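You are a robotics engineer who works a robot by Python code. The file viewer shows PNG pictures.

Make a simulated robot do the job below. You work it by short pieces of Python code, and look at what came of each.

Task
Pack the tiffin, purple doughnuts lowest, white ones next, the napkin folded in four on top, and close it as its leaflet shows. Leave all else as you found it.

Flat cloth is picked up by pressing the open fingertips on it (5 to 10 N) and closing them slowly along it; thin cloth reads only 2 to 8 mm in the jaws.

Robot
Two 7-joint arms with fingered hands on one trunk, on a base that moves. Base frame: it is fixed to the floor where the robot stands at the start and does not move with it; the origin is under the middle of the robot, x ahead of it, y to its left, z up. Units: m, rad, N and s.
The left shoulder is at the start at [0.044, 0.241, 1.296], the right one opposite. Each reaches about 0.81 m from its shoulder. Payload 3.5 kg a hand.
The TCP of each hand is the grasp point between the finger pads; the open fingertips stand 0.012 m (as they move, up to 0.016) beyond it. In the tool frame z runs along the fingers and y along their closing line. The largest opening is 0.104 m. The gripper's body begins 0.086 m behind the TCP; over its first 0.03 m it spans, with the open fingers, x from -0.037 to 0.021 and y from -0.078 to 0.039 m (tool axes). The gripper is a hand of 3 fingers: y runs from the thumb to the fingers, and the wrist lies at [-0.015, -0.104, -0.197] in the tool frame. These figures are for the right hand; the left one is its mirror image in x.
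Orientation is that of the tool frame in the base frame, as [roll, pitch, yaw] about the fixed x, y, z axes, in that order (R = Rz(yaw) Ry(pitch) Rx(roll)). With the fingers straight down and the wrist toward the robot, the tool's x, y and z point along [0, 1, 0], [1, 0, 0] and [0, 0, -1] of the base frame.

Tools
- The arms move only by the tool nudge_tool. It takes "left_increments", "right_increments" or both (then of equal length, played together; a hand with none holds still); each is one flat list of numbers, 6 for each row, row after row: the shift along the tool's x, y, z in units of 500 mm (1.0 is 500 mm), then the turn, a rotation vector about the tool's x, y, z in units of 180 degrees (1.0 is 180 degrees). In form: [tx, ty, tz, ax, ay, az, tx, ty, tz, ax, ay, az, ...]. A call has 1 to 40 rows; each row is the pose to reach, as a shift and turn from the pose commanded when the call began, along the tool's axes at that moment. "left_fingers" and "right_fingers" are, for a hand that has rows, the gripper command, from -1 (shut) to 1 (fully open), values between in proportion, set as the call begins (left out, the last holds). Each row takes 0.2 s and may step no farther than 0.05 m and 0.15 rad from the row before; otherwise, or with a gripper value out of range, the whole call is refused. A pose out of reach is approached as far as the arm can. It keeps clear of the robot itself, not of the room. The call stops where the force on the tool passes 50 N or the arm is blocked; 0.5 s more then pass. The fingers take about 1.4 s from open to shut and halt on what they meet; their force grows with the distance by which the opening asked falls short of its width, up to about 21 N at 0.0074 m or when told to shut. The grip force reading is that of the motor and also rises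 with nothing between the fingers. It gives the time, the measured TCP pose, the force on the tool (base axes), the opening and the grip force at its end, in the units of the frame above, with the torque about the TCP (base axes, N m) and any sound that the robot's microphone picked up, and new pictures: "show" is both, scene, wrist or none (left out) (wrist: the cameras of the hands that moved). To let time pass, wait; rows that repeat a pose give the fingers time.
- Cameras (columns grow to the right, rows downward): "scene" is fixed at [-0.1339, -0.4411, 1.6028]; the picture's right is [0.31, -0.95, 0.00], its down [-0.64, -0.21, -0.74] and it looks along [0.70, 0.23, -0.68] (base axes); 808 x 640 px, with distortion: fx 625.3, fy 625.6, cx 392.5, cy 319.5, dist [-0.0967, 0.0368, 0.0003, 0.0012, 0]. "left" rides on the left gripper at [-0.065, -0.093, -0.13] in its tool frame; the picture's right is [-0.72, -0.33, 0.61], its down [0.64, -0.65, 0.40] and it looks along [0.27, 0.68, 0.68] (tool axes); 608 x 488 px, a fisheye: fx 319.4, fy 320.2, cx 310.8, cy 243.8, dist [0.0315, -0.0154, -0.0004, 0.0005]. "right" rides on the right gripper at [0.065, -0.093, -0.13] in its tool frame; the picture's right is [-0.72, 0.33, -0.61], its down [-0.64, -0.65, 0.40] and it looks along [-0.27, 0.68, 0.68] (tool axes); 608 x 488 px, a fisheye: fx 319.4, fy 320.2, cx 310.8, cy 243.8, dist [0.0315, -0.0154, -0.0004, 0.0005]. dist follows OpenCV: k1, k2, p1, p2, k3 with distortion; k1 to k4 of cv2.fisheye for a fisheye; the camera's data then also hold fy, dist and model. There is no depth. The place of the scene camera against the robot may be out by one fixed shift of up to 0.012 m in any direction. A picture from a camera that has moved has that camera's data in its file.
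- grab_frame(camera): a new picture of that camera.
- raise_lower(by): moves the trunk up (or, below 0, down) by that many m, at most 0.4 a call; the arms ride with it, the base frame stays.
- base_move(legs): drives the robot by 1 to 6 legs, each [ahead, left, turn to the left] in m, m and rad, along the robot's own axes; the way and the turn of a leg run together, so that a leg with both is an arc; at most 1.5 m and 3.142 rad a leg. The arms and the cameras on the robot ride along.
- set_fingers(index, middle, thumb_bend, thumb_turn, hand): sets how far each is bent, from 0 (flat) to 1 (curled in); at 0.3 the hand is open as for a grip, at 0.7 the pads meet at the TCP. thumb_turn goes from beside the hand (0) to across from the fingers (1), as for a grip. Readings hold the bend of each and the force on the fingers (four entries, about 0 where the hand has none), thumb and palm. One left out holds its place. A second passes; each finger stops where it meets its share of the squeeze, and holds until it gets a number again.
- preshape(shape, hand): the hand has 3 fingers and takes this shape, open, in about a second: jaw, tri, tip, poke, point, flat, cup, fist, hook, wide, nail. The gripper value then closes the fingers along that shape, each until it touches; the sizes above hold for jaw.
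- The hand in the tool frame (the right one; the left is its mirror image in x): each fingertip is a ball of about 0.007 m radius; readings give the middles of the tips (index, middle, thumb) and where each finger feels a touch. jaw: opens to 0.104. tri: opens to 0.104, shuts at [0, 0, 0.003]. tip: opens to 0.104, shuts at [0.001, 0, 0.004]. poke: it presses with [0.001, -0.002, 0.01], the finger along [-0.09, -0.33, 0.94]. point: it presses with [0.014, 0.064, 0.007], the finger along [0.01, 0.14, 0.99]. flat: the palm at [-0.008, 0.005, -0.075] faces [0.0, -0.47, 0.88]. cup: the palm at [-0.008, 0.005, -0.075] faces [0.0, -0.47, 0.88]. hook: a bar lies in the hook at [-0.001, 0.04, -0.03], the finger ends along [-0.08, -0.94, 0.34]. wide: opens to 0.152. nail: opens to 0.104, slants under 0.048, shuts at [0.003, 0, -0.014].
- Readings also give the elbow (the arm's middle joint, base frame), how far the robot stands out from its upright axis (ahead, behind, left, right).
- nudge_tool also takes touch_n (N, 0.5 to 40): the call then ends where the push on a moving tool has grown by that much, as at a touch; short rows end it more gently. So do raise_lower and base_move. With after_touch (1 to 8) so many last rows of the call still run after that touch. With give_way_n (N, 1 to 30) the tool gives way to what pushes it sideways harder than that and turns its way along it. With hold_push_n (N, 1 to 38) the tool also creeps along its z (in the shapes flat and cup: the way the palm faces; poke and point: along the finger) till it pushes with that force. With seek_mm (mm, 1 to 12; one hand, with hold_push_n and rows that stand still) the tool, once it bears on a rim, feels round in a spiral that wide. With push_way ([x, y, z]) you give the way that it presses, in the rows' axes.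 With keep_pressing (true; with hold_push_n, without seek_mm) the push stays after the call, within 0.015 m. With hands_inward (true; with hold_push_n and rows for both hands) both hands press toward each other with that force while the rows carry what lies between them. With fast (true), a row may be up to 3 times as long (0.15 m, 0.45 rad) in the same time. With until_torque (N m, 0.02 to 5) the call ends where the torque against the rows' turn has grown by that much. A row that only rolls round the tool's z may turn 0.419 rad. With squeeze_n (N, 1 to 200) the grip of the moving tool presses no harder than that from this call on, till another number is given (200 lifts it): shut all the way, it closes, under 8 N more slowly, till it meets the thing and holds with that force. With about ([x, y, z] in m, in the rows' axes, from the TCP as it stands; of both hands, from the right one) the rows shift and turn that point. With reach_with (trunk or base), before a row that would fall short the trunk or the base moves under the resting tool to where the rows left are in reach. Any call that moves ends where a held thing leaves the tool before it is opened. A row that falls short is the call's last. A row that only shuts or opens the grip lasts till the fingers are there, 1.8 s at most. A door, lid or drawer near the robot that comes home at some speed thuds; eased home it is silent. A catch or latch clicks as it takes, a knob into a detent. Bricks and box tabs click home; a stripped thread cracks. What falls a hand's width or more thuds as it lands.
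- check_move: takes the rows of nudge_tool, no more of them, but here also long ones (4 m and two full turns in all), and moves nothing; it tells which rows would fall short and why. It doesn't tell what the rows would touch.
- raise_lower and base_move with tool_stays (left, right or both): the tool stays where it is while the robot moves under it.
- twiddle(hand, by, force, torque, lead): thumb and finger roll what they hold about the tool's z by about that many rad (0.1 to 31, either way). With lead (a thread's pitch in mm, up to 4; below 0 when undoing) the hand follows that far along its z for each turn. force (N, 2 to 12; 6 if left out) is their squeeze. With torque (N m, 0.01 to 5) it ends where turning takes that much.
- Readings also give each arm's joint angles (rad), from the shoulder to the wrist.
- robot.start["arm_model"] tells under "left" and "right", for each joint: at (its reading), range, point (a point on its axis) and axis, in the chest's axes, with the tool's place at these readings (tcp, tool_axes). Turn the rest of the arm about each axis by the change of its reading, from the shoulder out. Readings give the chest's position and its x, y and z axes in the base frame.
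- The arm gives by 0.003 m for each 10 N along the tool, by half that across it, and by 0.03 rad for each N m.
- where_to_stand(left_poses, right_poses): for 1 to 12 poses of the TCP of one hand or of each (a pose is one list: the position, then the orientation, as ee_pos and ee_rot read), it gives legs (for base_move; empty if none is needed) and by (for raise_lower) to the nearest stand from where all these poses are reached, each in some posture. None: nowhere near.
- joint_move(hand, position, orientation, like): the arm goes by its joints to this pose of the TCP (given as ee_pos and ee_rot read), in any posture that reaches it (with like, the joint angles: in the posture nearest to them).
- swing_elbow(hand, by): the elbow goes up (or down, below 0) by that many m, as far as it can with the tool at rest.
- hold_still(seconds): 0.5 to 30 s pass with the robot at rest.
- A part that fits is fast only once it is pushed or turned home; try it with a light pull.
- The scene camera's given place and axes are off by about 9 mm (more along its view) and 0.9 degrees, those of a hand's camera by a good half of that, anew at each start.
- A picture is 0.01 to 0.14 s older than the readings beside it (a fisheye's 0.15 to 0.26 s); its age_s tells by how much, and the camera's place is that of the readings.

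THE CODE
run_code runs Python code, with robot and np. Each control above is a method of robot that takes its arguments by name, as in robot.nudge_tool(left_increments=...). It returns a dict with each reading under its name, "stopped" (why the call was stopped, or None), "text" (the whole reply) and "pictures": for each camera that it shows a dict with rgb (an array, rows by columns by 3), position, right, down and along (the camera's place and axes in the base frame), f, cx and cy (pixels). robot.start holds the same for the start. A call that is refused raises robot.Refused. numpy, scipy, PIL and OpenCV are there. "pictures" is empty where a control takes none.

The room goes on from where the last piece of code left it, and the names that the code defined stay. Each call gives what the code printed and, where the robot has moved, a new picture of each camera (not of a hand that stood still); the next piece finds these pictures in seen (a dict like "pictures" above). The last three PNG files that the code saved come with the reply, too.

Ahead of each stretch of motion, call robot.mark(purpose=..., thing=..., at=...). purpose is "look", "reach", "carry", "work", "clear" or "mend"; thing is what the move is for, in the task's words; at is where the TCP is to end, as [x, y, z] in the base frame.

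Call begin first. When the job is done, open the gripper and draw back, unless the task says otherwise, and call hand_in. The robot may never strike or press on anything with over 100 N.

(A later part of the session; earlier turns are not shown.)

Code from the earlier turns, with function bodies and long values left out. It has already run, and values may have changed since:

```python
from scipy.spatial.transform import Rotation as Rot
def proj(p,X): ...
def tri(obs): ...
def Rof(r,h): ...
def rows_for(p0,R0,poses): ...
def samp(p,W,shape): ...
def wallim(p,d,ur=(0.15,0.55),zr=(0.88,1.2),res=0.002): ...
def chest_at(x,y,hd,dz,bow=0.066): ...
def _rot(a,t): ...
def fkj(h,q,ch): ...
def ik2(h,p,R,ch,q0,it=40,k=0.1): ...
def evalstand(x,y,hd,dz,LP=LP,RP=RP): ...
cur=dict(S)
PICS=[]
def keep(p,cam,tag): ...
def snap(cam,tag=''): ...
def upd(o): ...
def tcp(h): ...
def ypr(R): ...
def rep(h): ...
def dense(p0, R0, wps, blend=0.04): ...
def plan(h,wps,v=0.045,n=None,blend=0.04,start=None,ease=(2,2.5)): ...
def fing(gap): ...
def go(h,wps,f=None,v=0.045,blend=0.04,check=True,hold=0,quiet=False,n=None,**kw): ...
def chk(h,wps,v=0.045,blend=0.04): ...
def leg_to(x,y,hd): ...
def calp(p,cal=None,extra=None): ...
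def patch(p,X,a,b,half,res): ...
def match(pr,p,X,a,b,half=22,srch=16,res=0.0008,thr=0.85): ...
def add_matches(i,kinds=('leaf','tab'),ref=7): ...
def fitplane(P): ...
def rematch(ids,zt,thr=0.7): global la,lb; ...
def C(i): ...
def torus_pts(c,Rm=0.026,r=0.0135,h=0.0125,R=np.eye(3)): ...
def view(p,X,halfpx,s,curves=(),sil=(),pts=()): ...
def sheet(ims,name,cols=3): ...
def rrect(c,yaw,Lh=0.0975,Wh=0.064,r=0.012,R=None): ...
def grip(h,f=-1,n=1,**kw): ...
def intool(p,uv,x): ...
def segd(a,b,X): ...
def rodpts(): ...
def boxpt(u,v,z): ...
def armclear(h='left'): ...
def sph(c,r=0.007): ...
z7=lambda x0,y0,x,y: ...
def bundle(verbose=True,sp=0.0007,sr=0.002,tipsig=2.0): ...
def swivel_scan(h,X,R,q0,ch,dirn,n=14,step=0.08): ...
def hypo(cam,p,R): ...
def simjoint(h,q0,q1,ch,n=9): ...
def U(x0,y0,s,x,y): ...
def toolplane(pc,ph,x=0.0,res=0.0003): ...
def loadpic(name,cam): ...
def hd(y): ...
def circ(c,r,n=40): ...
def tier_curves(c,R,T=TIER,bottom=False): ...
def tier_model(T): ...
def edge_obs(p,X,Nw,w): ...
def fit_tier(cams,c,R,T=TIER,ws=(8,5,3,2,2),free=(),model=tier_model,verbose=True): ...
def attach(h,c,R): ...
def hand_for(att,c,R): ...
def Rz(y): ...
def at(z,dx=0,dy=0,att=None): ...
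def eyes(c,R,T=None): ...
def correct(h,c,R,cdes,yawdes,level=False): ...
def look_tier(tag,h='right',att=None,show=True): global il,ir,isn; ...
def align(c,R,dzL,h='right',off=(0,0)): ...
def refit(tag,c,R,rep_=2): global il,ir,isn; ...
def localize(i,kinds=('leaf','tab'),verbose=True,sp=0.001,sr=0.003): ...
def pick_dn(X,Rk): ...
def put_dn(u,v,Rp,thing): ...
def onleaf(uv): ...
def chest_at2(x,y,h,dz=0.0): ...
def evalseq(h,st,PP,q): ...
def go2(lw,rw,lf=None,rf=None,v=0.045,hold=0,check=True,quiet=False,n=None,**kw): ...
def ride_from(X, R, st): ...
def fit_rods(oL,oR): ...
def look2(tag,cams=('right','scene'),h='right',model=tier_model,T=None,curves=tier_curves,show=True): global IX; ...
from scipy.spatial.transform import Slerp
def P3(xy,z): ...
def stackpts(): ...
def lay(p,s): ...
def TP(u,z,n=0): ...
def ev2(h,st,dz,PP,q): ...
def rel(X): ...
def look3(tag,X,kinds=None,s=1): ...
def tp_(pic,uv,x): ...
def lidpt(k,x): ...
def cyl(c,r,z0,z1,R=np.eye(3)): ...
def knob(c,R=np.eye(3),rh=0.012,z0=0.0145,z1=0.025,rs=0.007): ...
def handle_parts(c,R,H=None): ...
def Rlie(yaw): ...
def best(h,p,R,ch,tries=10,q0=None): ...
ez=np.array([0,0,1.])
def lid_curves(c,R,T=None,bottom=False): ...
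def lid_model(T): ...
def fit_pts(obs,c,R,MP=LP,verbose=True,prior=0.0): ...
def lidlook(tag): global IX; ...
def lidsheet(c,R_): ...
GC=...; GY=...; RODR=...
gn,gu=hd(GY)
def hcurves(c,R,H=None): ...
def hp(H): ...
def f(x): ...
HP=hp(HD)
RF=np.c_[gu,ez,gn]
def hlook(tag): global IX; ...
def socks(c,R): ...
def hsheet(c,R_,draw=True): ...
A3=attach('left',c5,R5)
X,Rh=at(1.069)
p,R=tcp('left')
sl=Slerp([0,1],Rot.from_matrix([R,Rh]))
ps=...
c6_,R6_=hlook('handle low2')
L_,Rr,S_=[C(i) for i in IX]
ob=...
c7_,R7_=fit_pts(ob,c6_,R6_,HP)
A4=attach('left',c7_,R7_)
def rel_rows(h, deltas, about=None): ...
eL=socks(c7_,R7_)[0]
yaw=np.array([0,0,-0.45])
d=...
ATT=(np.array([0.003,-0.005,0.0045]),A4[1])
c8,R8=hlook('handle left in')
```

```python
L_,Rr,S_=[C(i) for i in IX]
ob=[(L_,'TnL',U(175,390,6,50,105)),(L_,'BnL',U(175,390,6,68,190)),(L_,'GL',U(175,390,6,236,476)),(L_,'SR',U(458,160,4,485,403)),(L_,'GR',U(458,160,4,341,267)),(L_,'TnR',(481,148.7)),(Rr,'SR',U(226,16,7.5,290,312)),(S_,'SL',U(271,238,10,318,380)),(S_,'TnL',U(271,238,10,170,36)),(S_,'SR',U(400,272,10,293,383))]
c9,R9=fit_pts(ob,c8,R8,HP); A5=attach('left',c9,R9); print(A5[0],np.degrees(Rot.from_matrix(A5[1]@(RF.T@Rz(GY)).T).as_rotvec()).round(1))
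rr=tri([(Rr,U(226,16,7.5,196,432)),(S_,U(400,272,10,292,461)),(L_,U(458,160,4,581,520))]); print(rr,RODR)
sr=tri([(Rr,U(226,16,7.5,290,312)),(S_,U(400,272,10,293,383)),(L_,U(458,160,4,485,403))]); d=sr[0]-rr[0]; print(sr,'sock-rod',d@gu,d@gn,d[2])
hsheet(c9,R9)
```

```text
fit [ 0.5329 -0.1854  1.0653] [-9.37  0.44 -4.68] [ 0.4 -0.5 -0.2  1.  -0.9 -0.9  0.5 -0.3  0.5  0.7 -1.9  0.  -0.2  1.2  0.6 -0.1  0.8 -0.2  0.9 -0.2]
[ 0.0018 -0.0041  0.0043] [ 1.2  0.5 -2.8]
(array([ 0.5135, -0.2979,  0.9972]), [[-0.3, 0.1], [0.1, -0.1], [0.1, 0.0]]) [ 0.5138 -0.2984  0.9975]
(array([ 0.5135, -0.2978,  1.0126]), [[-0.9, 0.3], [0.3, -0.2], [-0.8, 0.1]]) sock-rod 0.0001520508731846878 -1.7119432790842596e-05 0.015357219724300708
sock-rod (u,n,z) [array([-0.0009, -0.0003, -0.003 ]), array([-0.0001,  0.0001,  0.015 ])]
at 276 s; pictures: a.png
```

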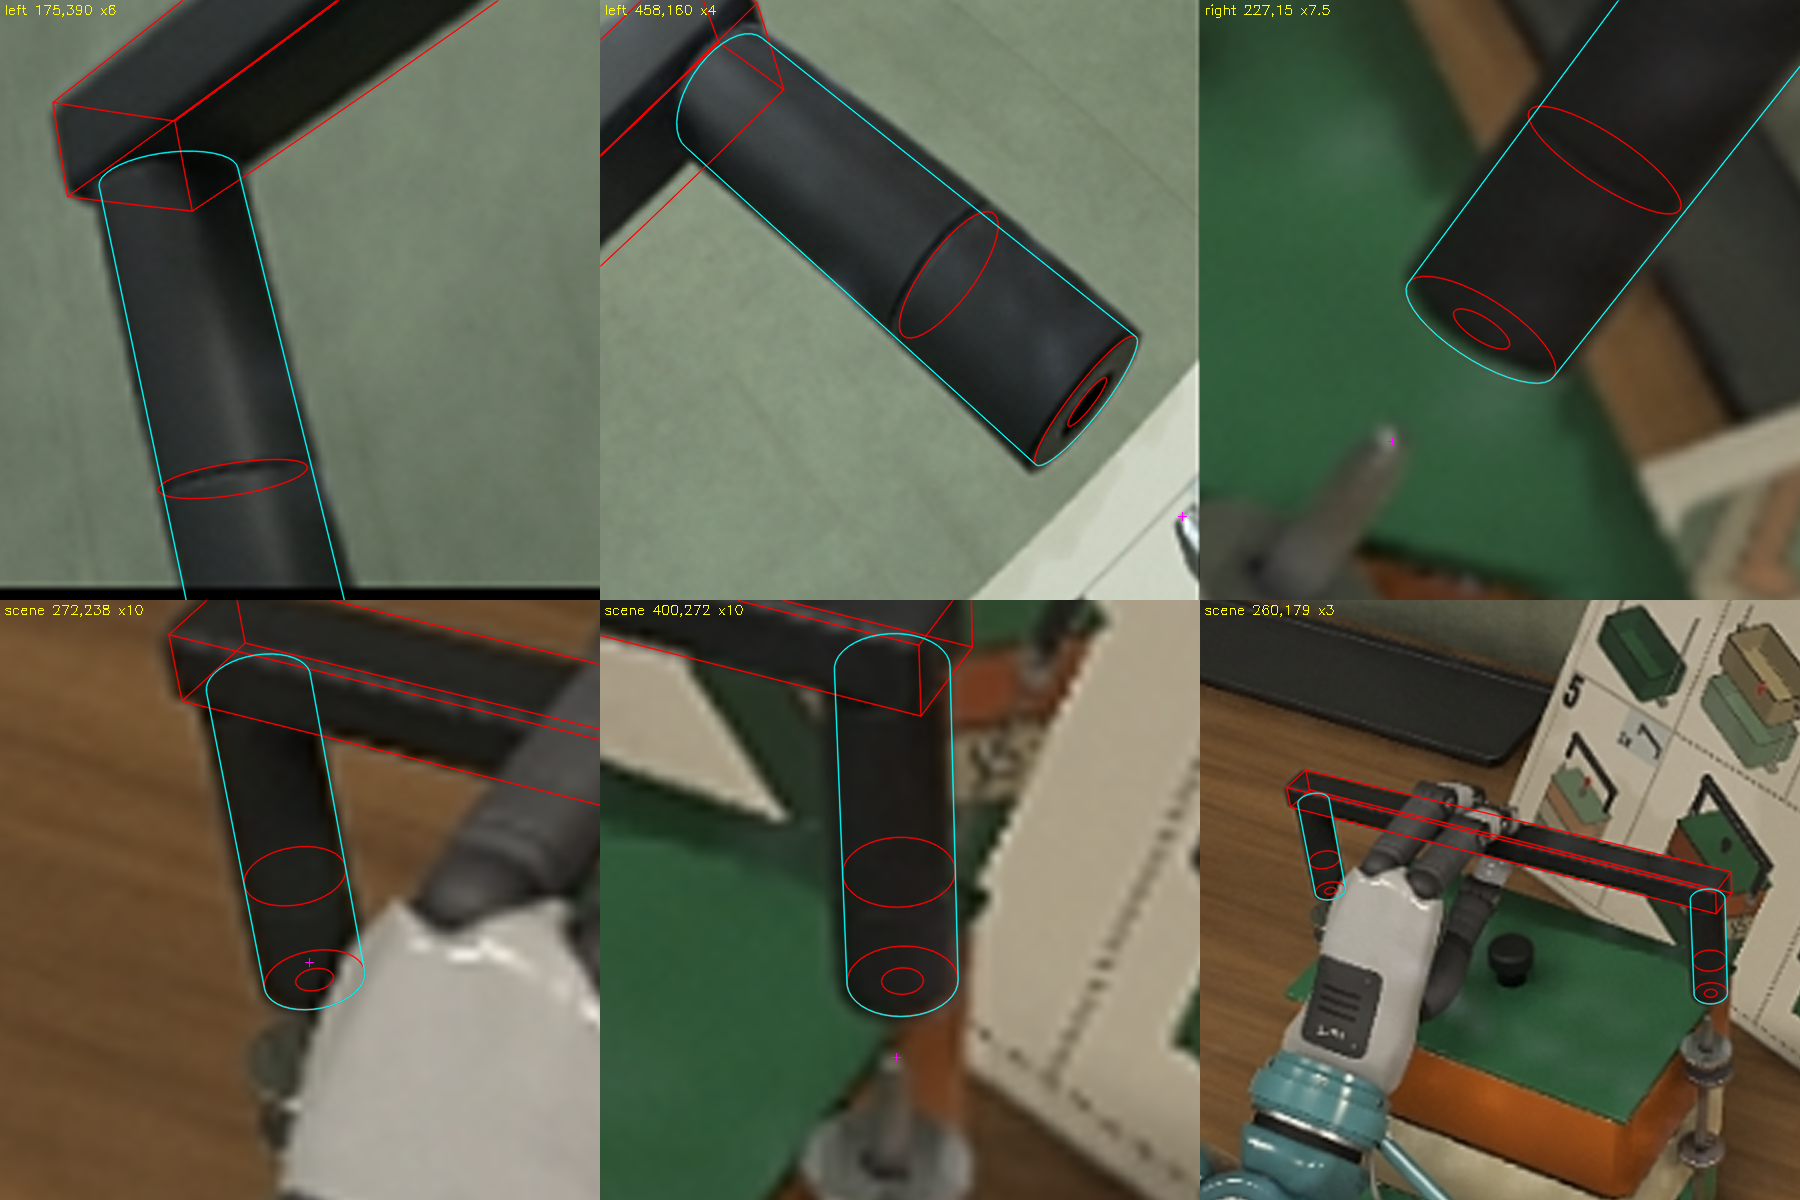

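```python
eL=socks(c9,R9)[0]
d=[(0.0002*gu,1.0*gn),(0.0004*gu,2.2*gn),(0.0005*gu,3.3*gn),(0.0006*gu,4.1*gn),(0.0006*gu-0.001*ez,4.68*gn),(0.0006*gu-0.003*ez,4.68*gn),(0.0006*gu-0.005*ez,4.68*gn)]
o=upd(robot.nudge_tool(left_increments=rel_rows('left',d,eL),touch_n=4)); rep('left'); print(cur['left_touch'],cur['left_fingertips'])
ATT=A5; c10,R10=hlook('handle both in'); hsheet(c10,R10)
```

```text
left t=277.8 stop: None | p [ 0.5254 -0.1904  1.0556] ypr [-117.02   87.48  106.93] F [0.2, 0.5, -0.3] M [-0.02, -0.01, 0.03] gap 0.0067 grip 13.4 ff [5.1, 7.2, 0.0, 0.0, 13.1, 0.0] elbow [0.3808, 0.1352, 0.9988] q [ 1.2   0.28 -1.71  1.85  1.9   1.67 -1.56]
    ["left joints allow a turn about the tool's z of: [1.571, -2.094]"]
[[-0.0053, 0.0036, 0.0036], [0.0102, 0.0038, 0.0044], [0.0014, -0.0096, 0.0025]] [[-0.0049, 0.0094, 0.0034], [0.0106, 0.0084, 0.0034], [-0.0007, -0.0155, 0.003]]
localize 195 few 0
localize 196 right 78 med 0.11 [ 0.0012  0.0002  0.0004 -0.0022 -0.0032 -0.0033]
sock-rod (u,n,z) [array([-0.0001, -0.002 , -0.0086]), array([-0.0001, -0.0027, -0.0071])]
at 278 s; pictures: scene, left, a.png
```

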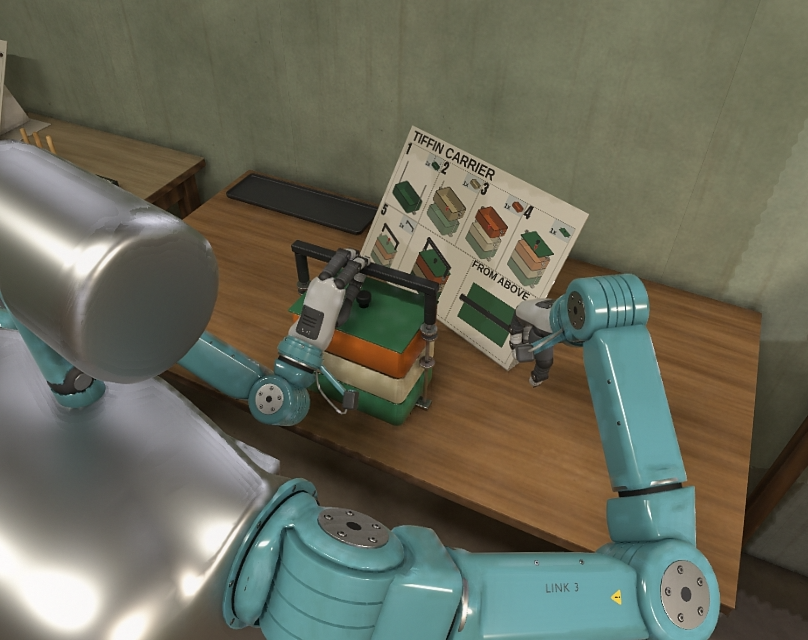

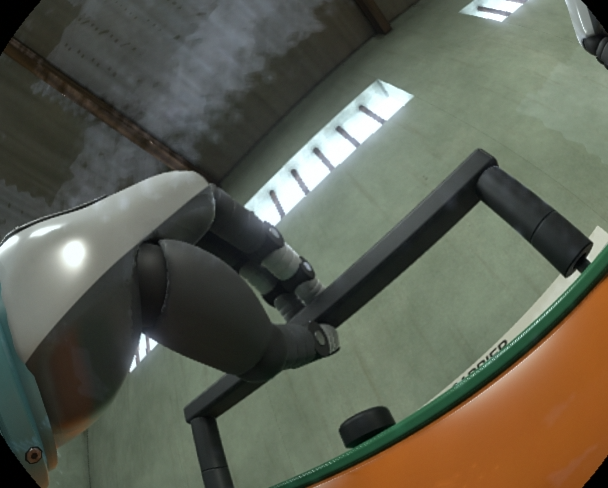

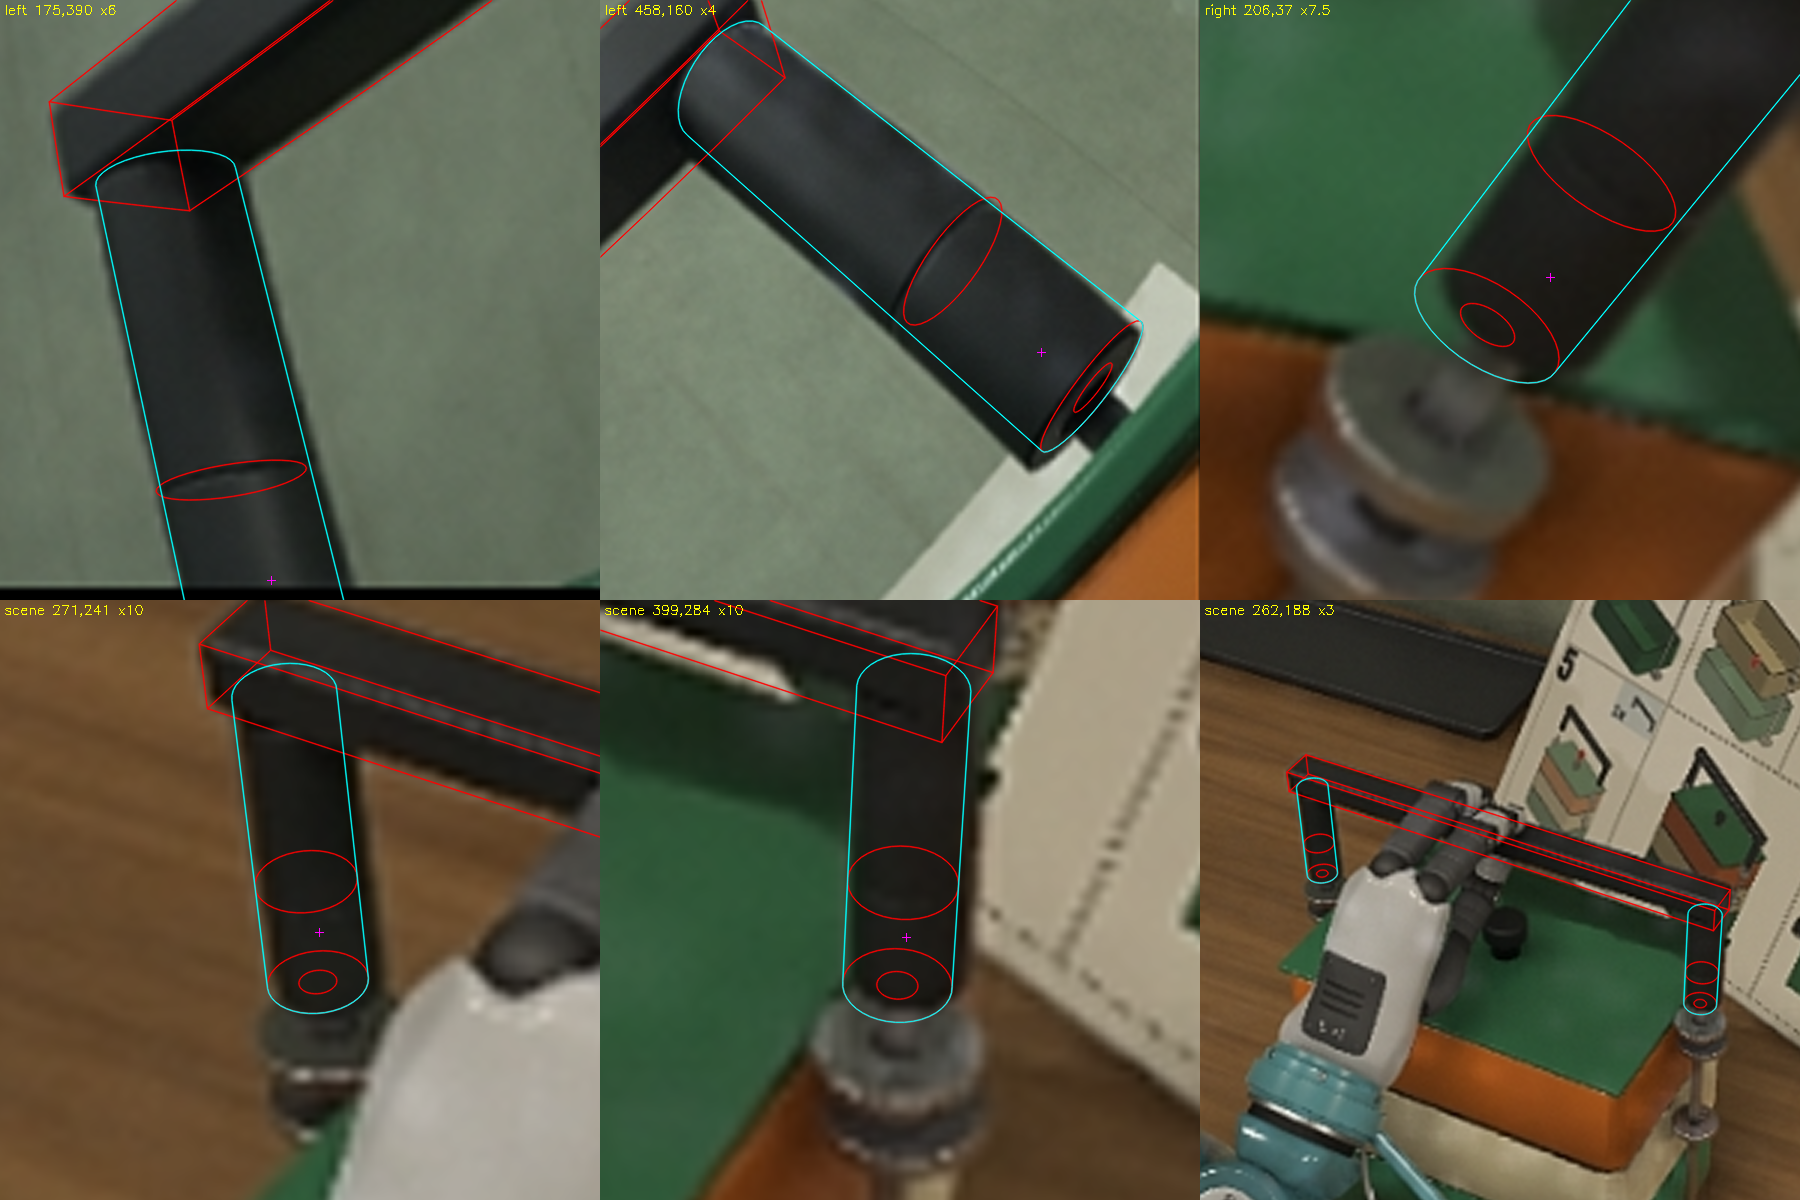

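```python
d=[(-z*ez,np.zeros(3)) for z in(0.002,0.005,0.008,0.010,0.012,0.014,0.016)]
o=upd(robot.nudge_tool(left_increments=rel_rows('left',d),touch_n=10)); rep('left'); print(cur['left_touch'],cur['left_fingertips']); print([l for l in o['text'].split('\n') if 'sound' in l.lower() or 'click' in l.lower() or 'hear' in l.lower()])
c11,R11=hlook('handle pressed'); hsheet(c11,R11,draw=False)
```

```text
left t=279.6 stop: None | p [ 0.5263 -0.1904  1.0442] ypr [-122.25   86.97  111.98] F [0.2, -0.2, 9.4] M [0.0, -0.08, 0.05] gap 0.0061 grip 13.4 ff [8.1, 10.8, 0.0, 0.0, 9.9, 0.0] elbow [0.378, 0.1339, 0.9914] q [ 1.18  0.28 -1.72  1.82  1.88  1.66 -1.53]
    ["left joints allow a turn about the tool's z of: [1.571, -2.094]"]
[[-0.005, 0.0067, 0.0042], [0.0116, 0.0054, 0.0043], [-0.0004, -0.0079, 0.0027]] [[-0.0053, 0.0109, 0.0054], [0.0115, 0.0096, 0.005], [0.0, -0.0132, 0.0026]]
[]
localize 198 few 0
localize 199 right 80 med 0.13 [ 0.0012  0.001   0.0002 -0.0023 -0.0033 -0.0037]
sock-rod (u,n,z) [array([ 0.0005, -0.0002, -0.0192]), array([ 0.0005, -0.0017, -0.0193])]
at 280 s; pictures: scene, left, a.png
```

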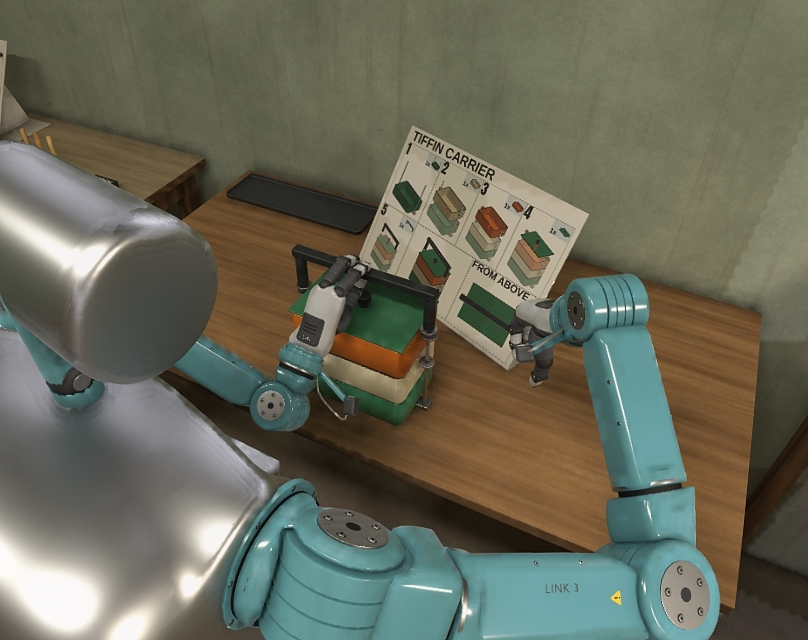

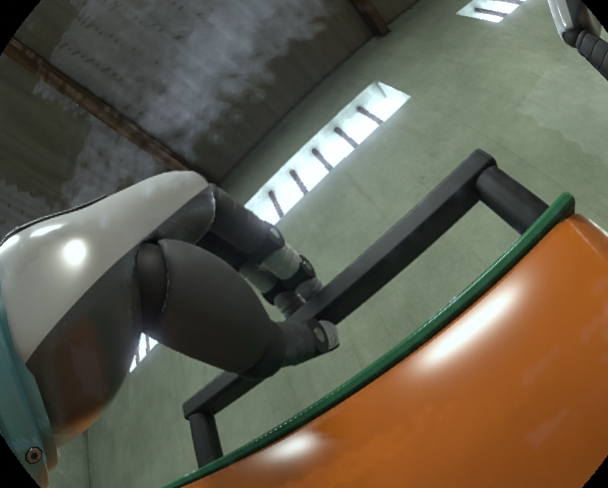

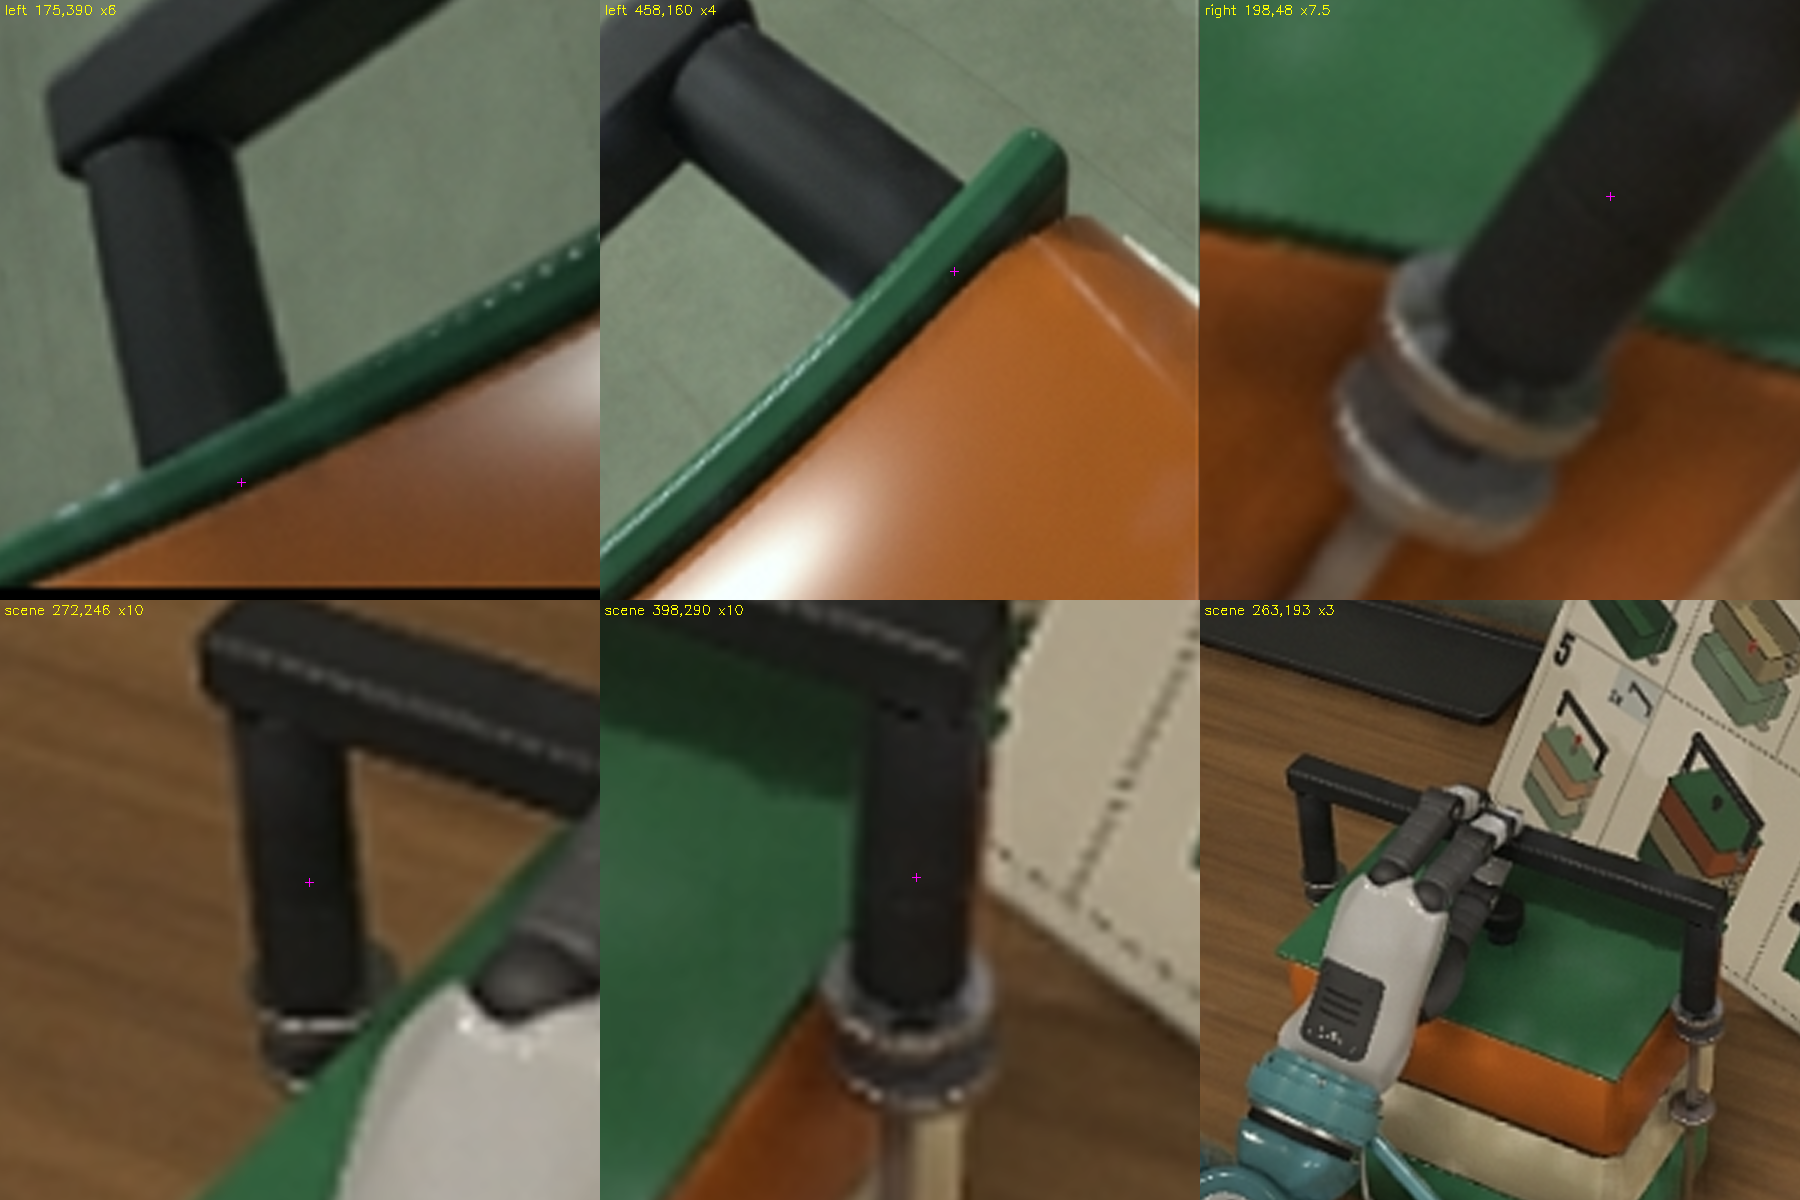

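```python
d=[(-z*ez,np.zeros(3)) for z in(0.0015,0.003,0.0045,0.006,0.0075,0.009)]
o=upd(robot.nudge_tool(left_increments=rel_rows('left',d),touch_n=16)); rep('left'); print(cur['left_touch'],cur['left_fingertips']); print(o['text'][-900:])
c12,R12=hlook('handle pressed2'); hsheet(c11,R11,draw=False)
```

```text
left t=281.4 stop: None | p [ 0.5265 -0.1899  1.0397] ypr [-134.87   87.    124.7 ] F [-0.4, 1.0, 18.1] M [-0.04, -0.21, 0.05] gap 0.0075 grip 13.4 ff [12.4, 12.3, 0.1, 0.0, 6.8, 0.1] elbow [0.3769, 0.1326, 0.9918] q [ 1.18  0.27 -1.74  1.79  1.87  1.68 -1.51]
    ["left joints allow a turn about the tool's z of: [1.571, -2.269]"]
[[-0.0069, 0.0095, 0.0059], [0.012, 0.0101, 0.0062], [0.0001, -0.0038, 0.0017]] [[-0.0066, 0.0149, 0.005], [0.0111, 0.0144, 0.0058], [0.0002, -0.0092, 0.002]]
 1.868, 1.682, -1.508]
left_elbow: [0.3769, 0.1326, 0.9918]
right_ee_pos: [0.4749, -0.4514, 0.9853]
right_ee_rot: [3.13, 0.005, 2.097]
right_contact_force: [-0.4, 0.6, -0.6]
right_moment: [0.05, 0.02, 0.0]
right_finger_gap: 0.0355
right_grip_force: 0.1
right_shape: wide
right_bend: [0.56, 0.56, 0.57, 1.0]
right_finger forces: [0.0, 0.0, 0.1, 0.0, 0.1, 0.1]
right_fingertips: [[0.0057, 0.0254, 0.0048], [-0.0114, 0.025, 0.0039], [0.0001, -0.0258, 0.0027]]
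right_joint angles: [1.049, 0.916, -0.531, 1.866, 1.297, -1.443, -0.042]
right_elbow: [0.1629, -0.6055, 1.0485]
left joints allow a turn about the tool's z of: [1.571, -2.269]
trunk travel left (down, up): [-0.251, 0.503]
robot x, y, heading: [-0.0005, -0.0995, -0.175]
stands out: [0.589, 0.24, 0.35, 0.548]
chest position: [0.0582, -0.1088, 1.1578]
chest axes: [[0.9709, -0.1699, -0.1687], [0.1724, 0.985, -0.0001], [0.1662, -0.029, 0.9857]]
localize 201 few 0
localize 202 right 78 med 0.11 [-0.001   0.0003 -0.0003 -0.001   0.0001 -0.0024]
sock-rod (u,n,z) [array([ 0.0005, -0.0002, -0.0192]), array([ 0.0005, -0.0017, -0.0193])]
at 281 s; pictures: scene, left, a.png
```

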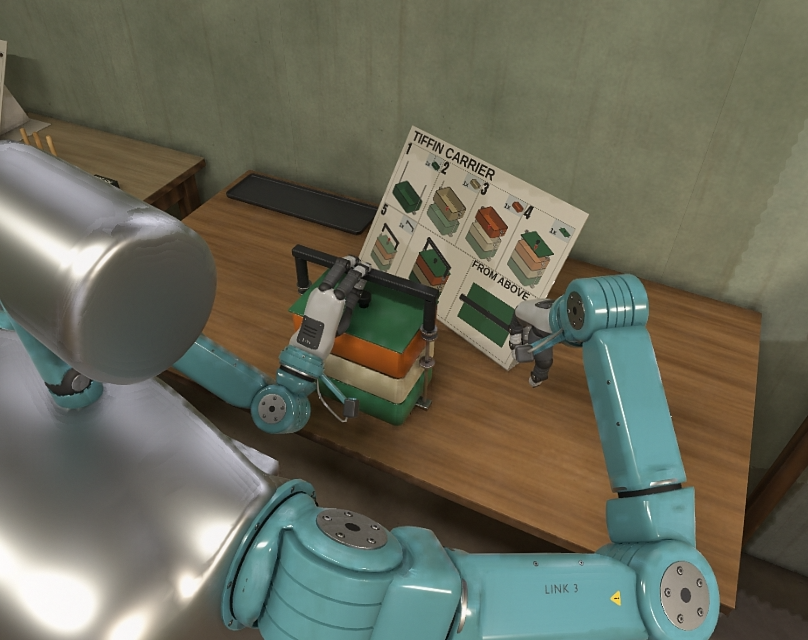

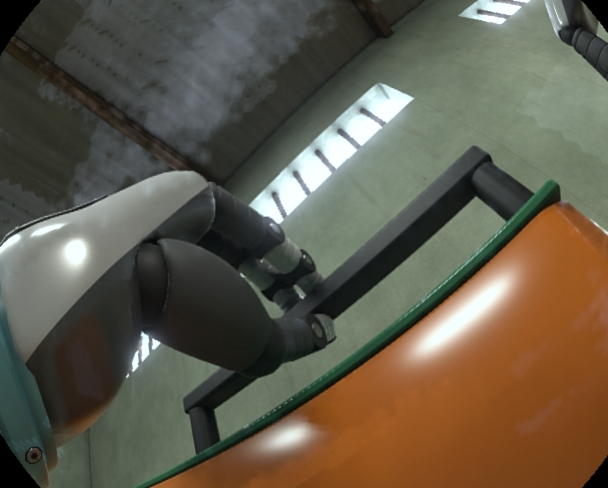

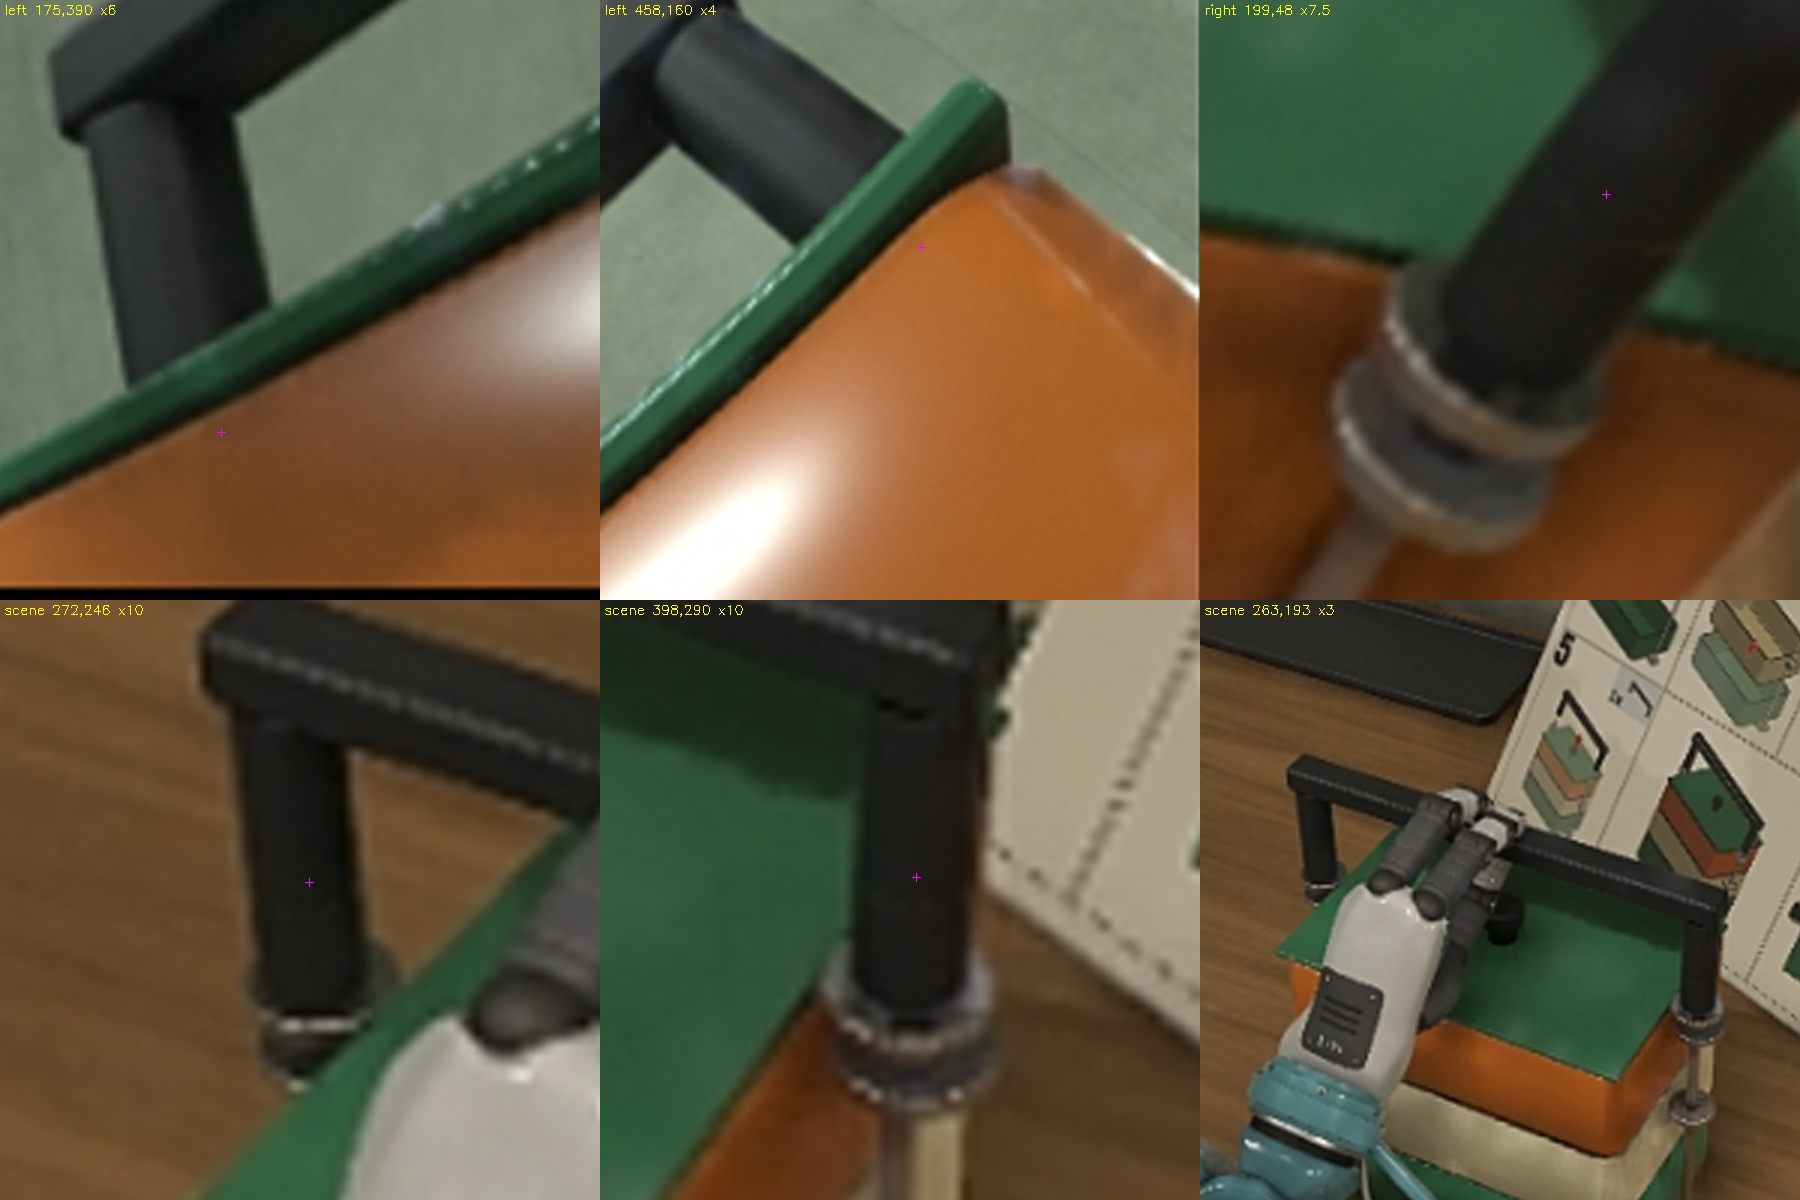

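```python
robot.mark(purpose='work',thing='handle, light pull',at=list(TP(0,1.05)))
d=[(z*ez,np.zeros(3)) for z in(0.005,0.010,0.0135,0.016,0.018,0.0195,0.0195,0.0195)]
o=upd(robot.nudge_tool(left_increments=rel_rows('left',d))); rep('left'); print(cur['left_touch'],cur.get('left_mean force'))
c13,R13=hlook('handle pull'); hsheet(c11,R11,draw=False)
```

```text
left t=283.3 stop: None | p [ 0.5267 -0.1895  1.0496] ypr [-113.56   87.11  103.53] F [0.2, -0.5, -0.7] M [0.01, 0.01, 0.0] gap 0.0065 grip 12.7 ff [6.8, 5.6, 0.1, 0.0, 13.0, 0.1] elbow [0.3808, 0.1393, 0.9951] q [ 1.19  0.28 -1.72  1.84  1.9   1.66 -1.55]
    ["left joints allow a turn about the tool's z of: [1.571, -2.094]"]
[[-0.0065, 0.0071, 0.0042], [0.0112, 0.0058, 0.006], [0.0, -0.0069, 0.0029]] [0.1, -0.07, -0.69]
localize 204 few 0
localize 205 right 78 med 0.11 [-0.0001  0.0009  0.0005 -0.     -0.0031 -0.0021]
sock-rod (u,n,z) [array([ 0.0005, -0.0002, -0.0192]), array([ 0.0005, -0.0017, -0.0193])]
at 283 s; pictures: scene, left, a.png
```

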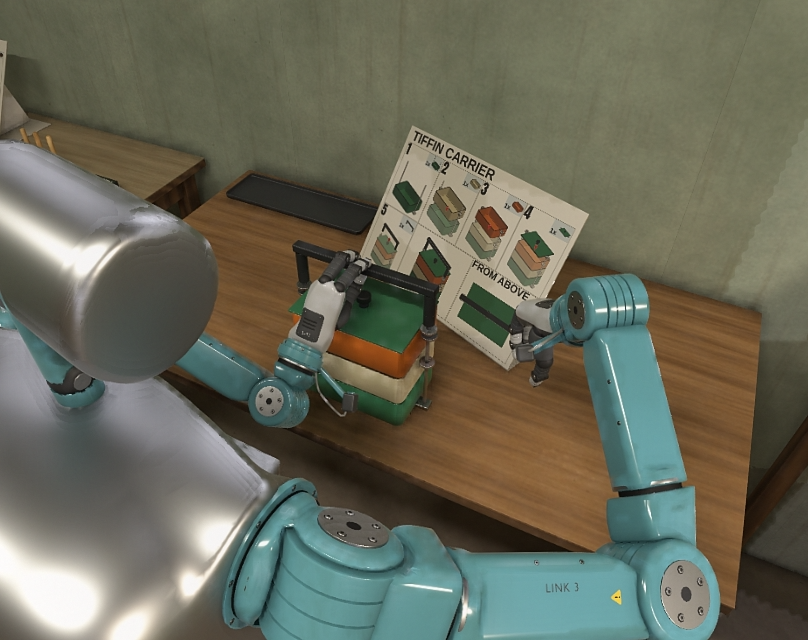

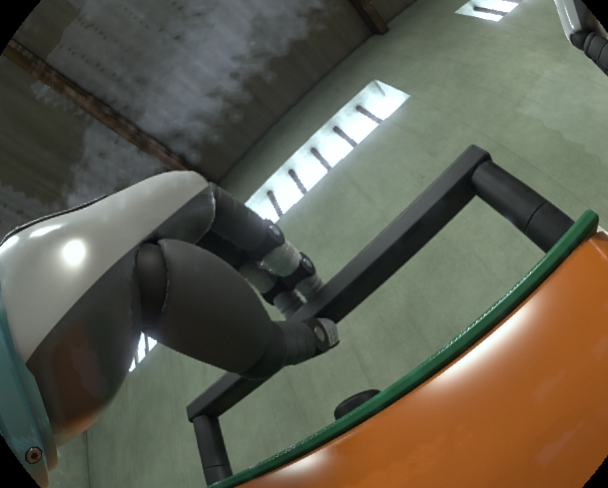

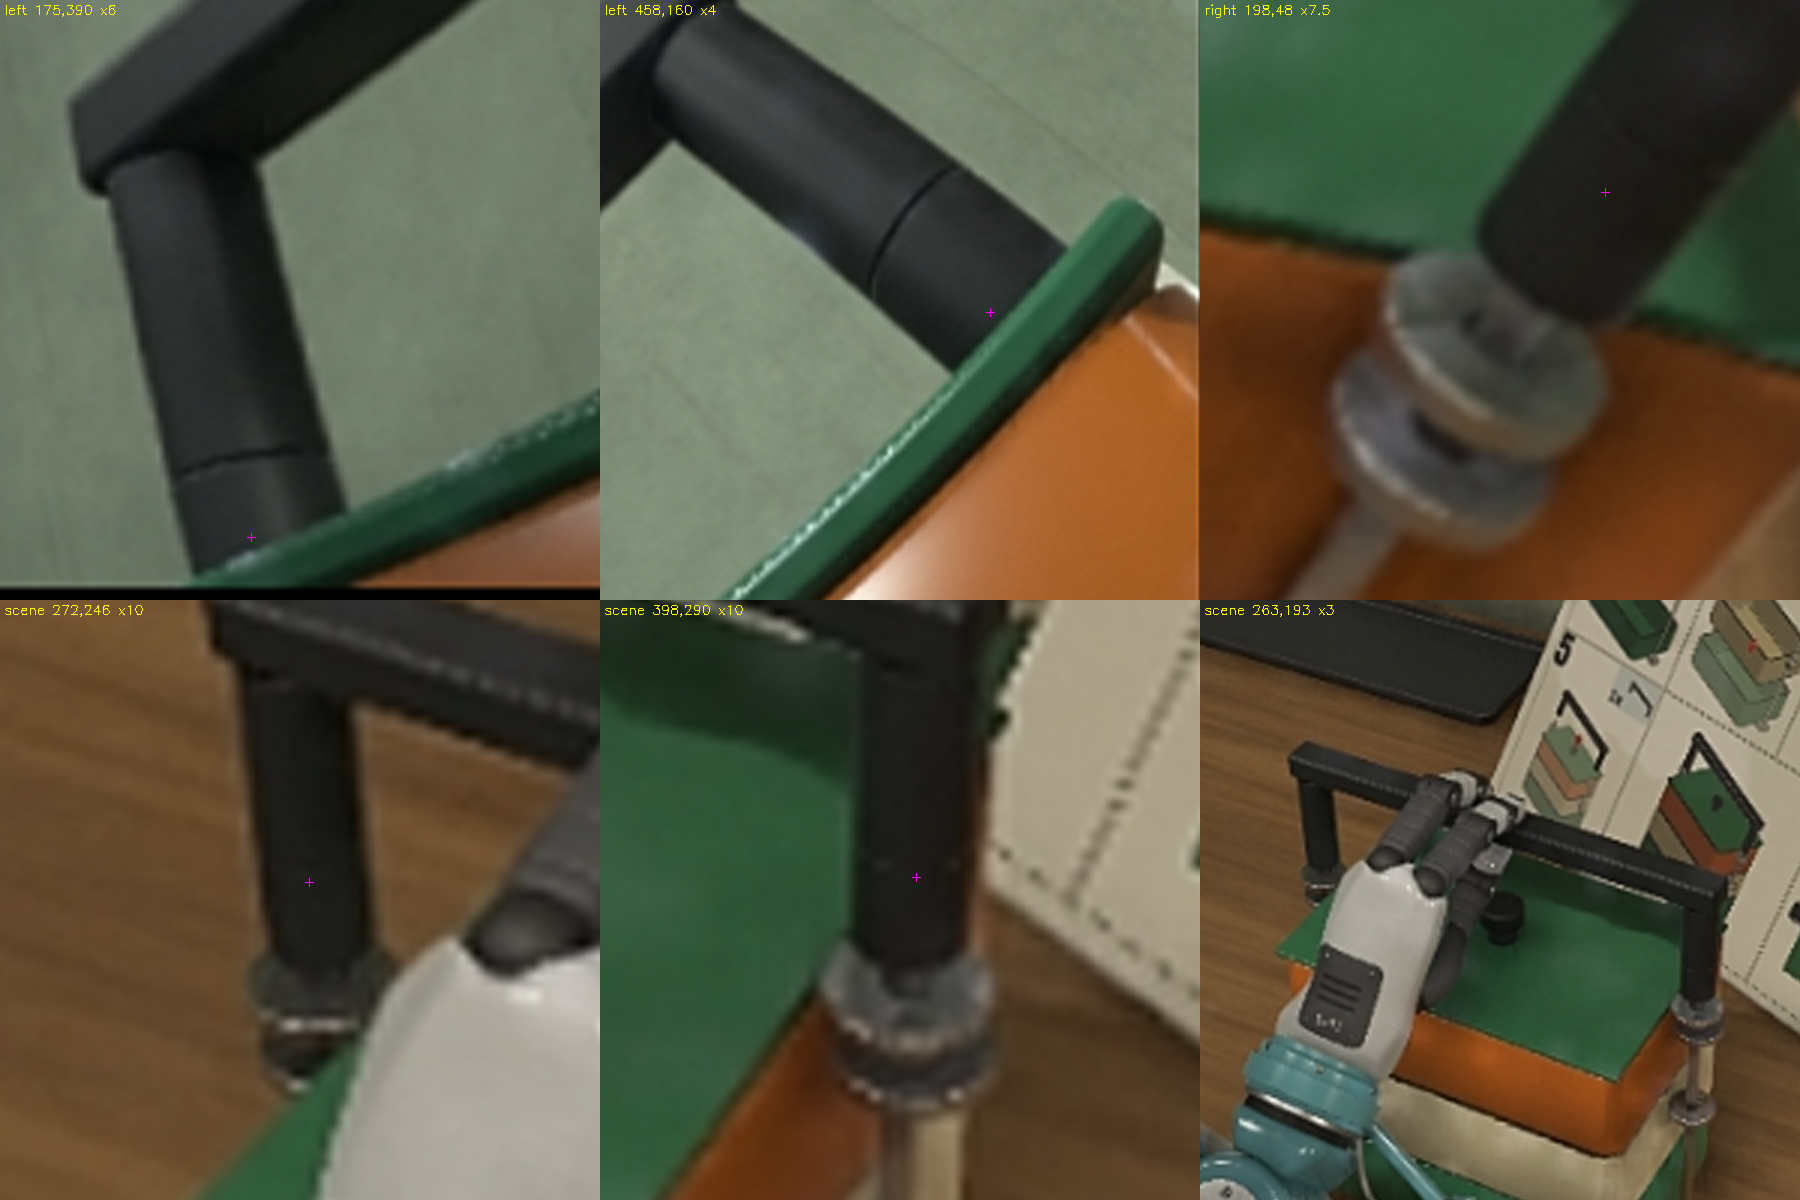

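```python
L_,Rr,S_=C(201),C(202),C(203)
for z in(1.039,1.040,1.041,1.042):
    c=np.r_[GC[:2],z]; print(z,[ (proj(p,c+Rz(GY)@np.array(HP[k]))).round(1).tolist() for p,k in((S_,'TnL'),(S_,'TnR'),(L_,'TnL'),(L_,'TnR'))])
c=np.r_[GC[:2],1.041]; kw=dict(sil=handle_parts(c,Rz(GY))[1:],curves=hcurves(c,Rz(GY))+[circ(TP(s*0.11,0.9772),0.012) for s in(1,-1)])
ims=[view(Rr,TP(-0.11,0.98),(30,30),10,**kw),view(S_,TP(-0.11,1.01),(30,30),10,**kw),view(S_,TP(0.11,1.01),(30,30),10,**kw),view(Rr,TP(-0.11,0.98),(30,30),10)]
ims+=[view(C(104),(252,125),(45,45),6.67),view(C(102),(345,160),(60,60),5)]
sheet(ims,'a.png',3); print([k for k in cur.keys() if 'left' not in k and 'right' not in k])
```

```text
1.039 [[292.0, 250.8], [433.5, 297.6], [182.9, 400.1], [474.2, 145.1]]
1.04 [[291.9, 250.3], [433.6, 297.1], [182.7, 398.8], [472.9, 144.3]]
1.041 [[291.8, 249.8], [433.6, 296.5], [182.6, 397.6], [471.5, 143.4]]
1.042 [[291.8, 249.2], [433.6, 296.0], [182.4, 396.3], [470.2, 142.6]]
['stopped', 'text', 'time', 'robot x, y, heading', 'stands out', 'chest position', 'chest axes', 'pictures', 'arm_model']
at 283 s; pictures: a.png
```

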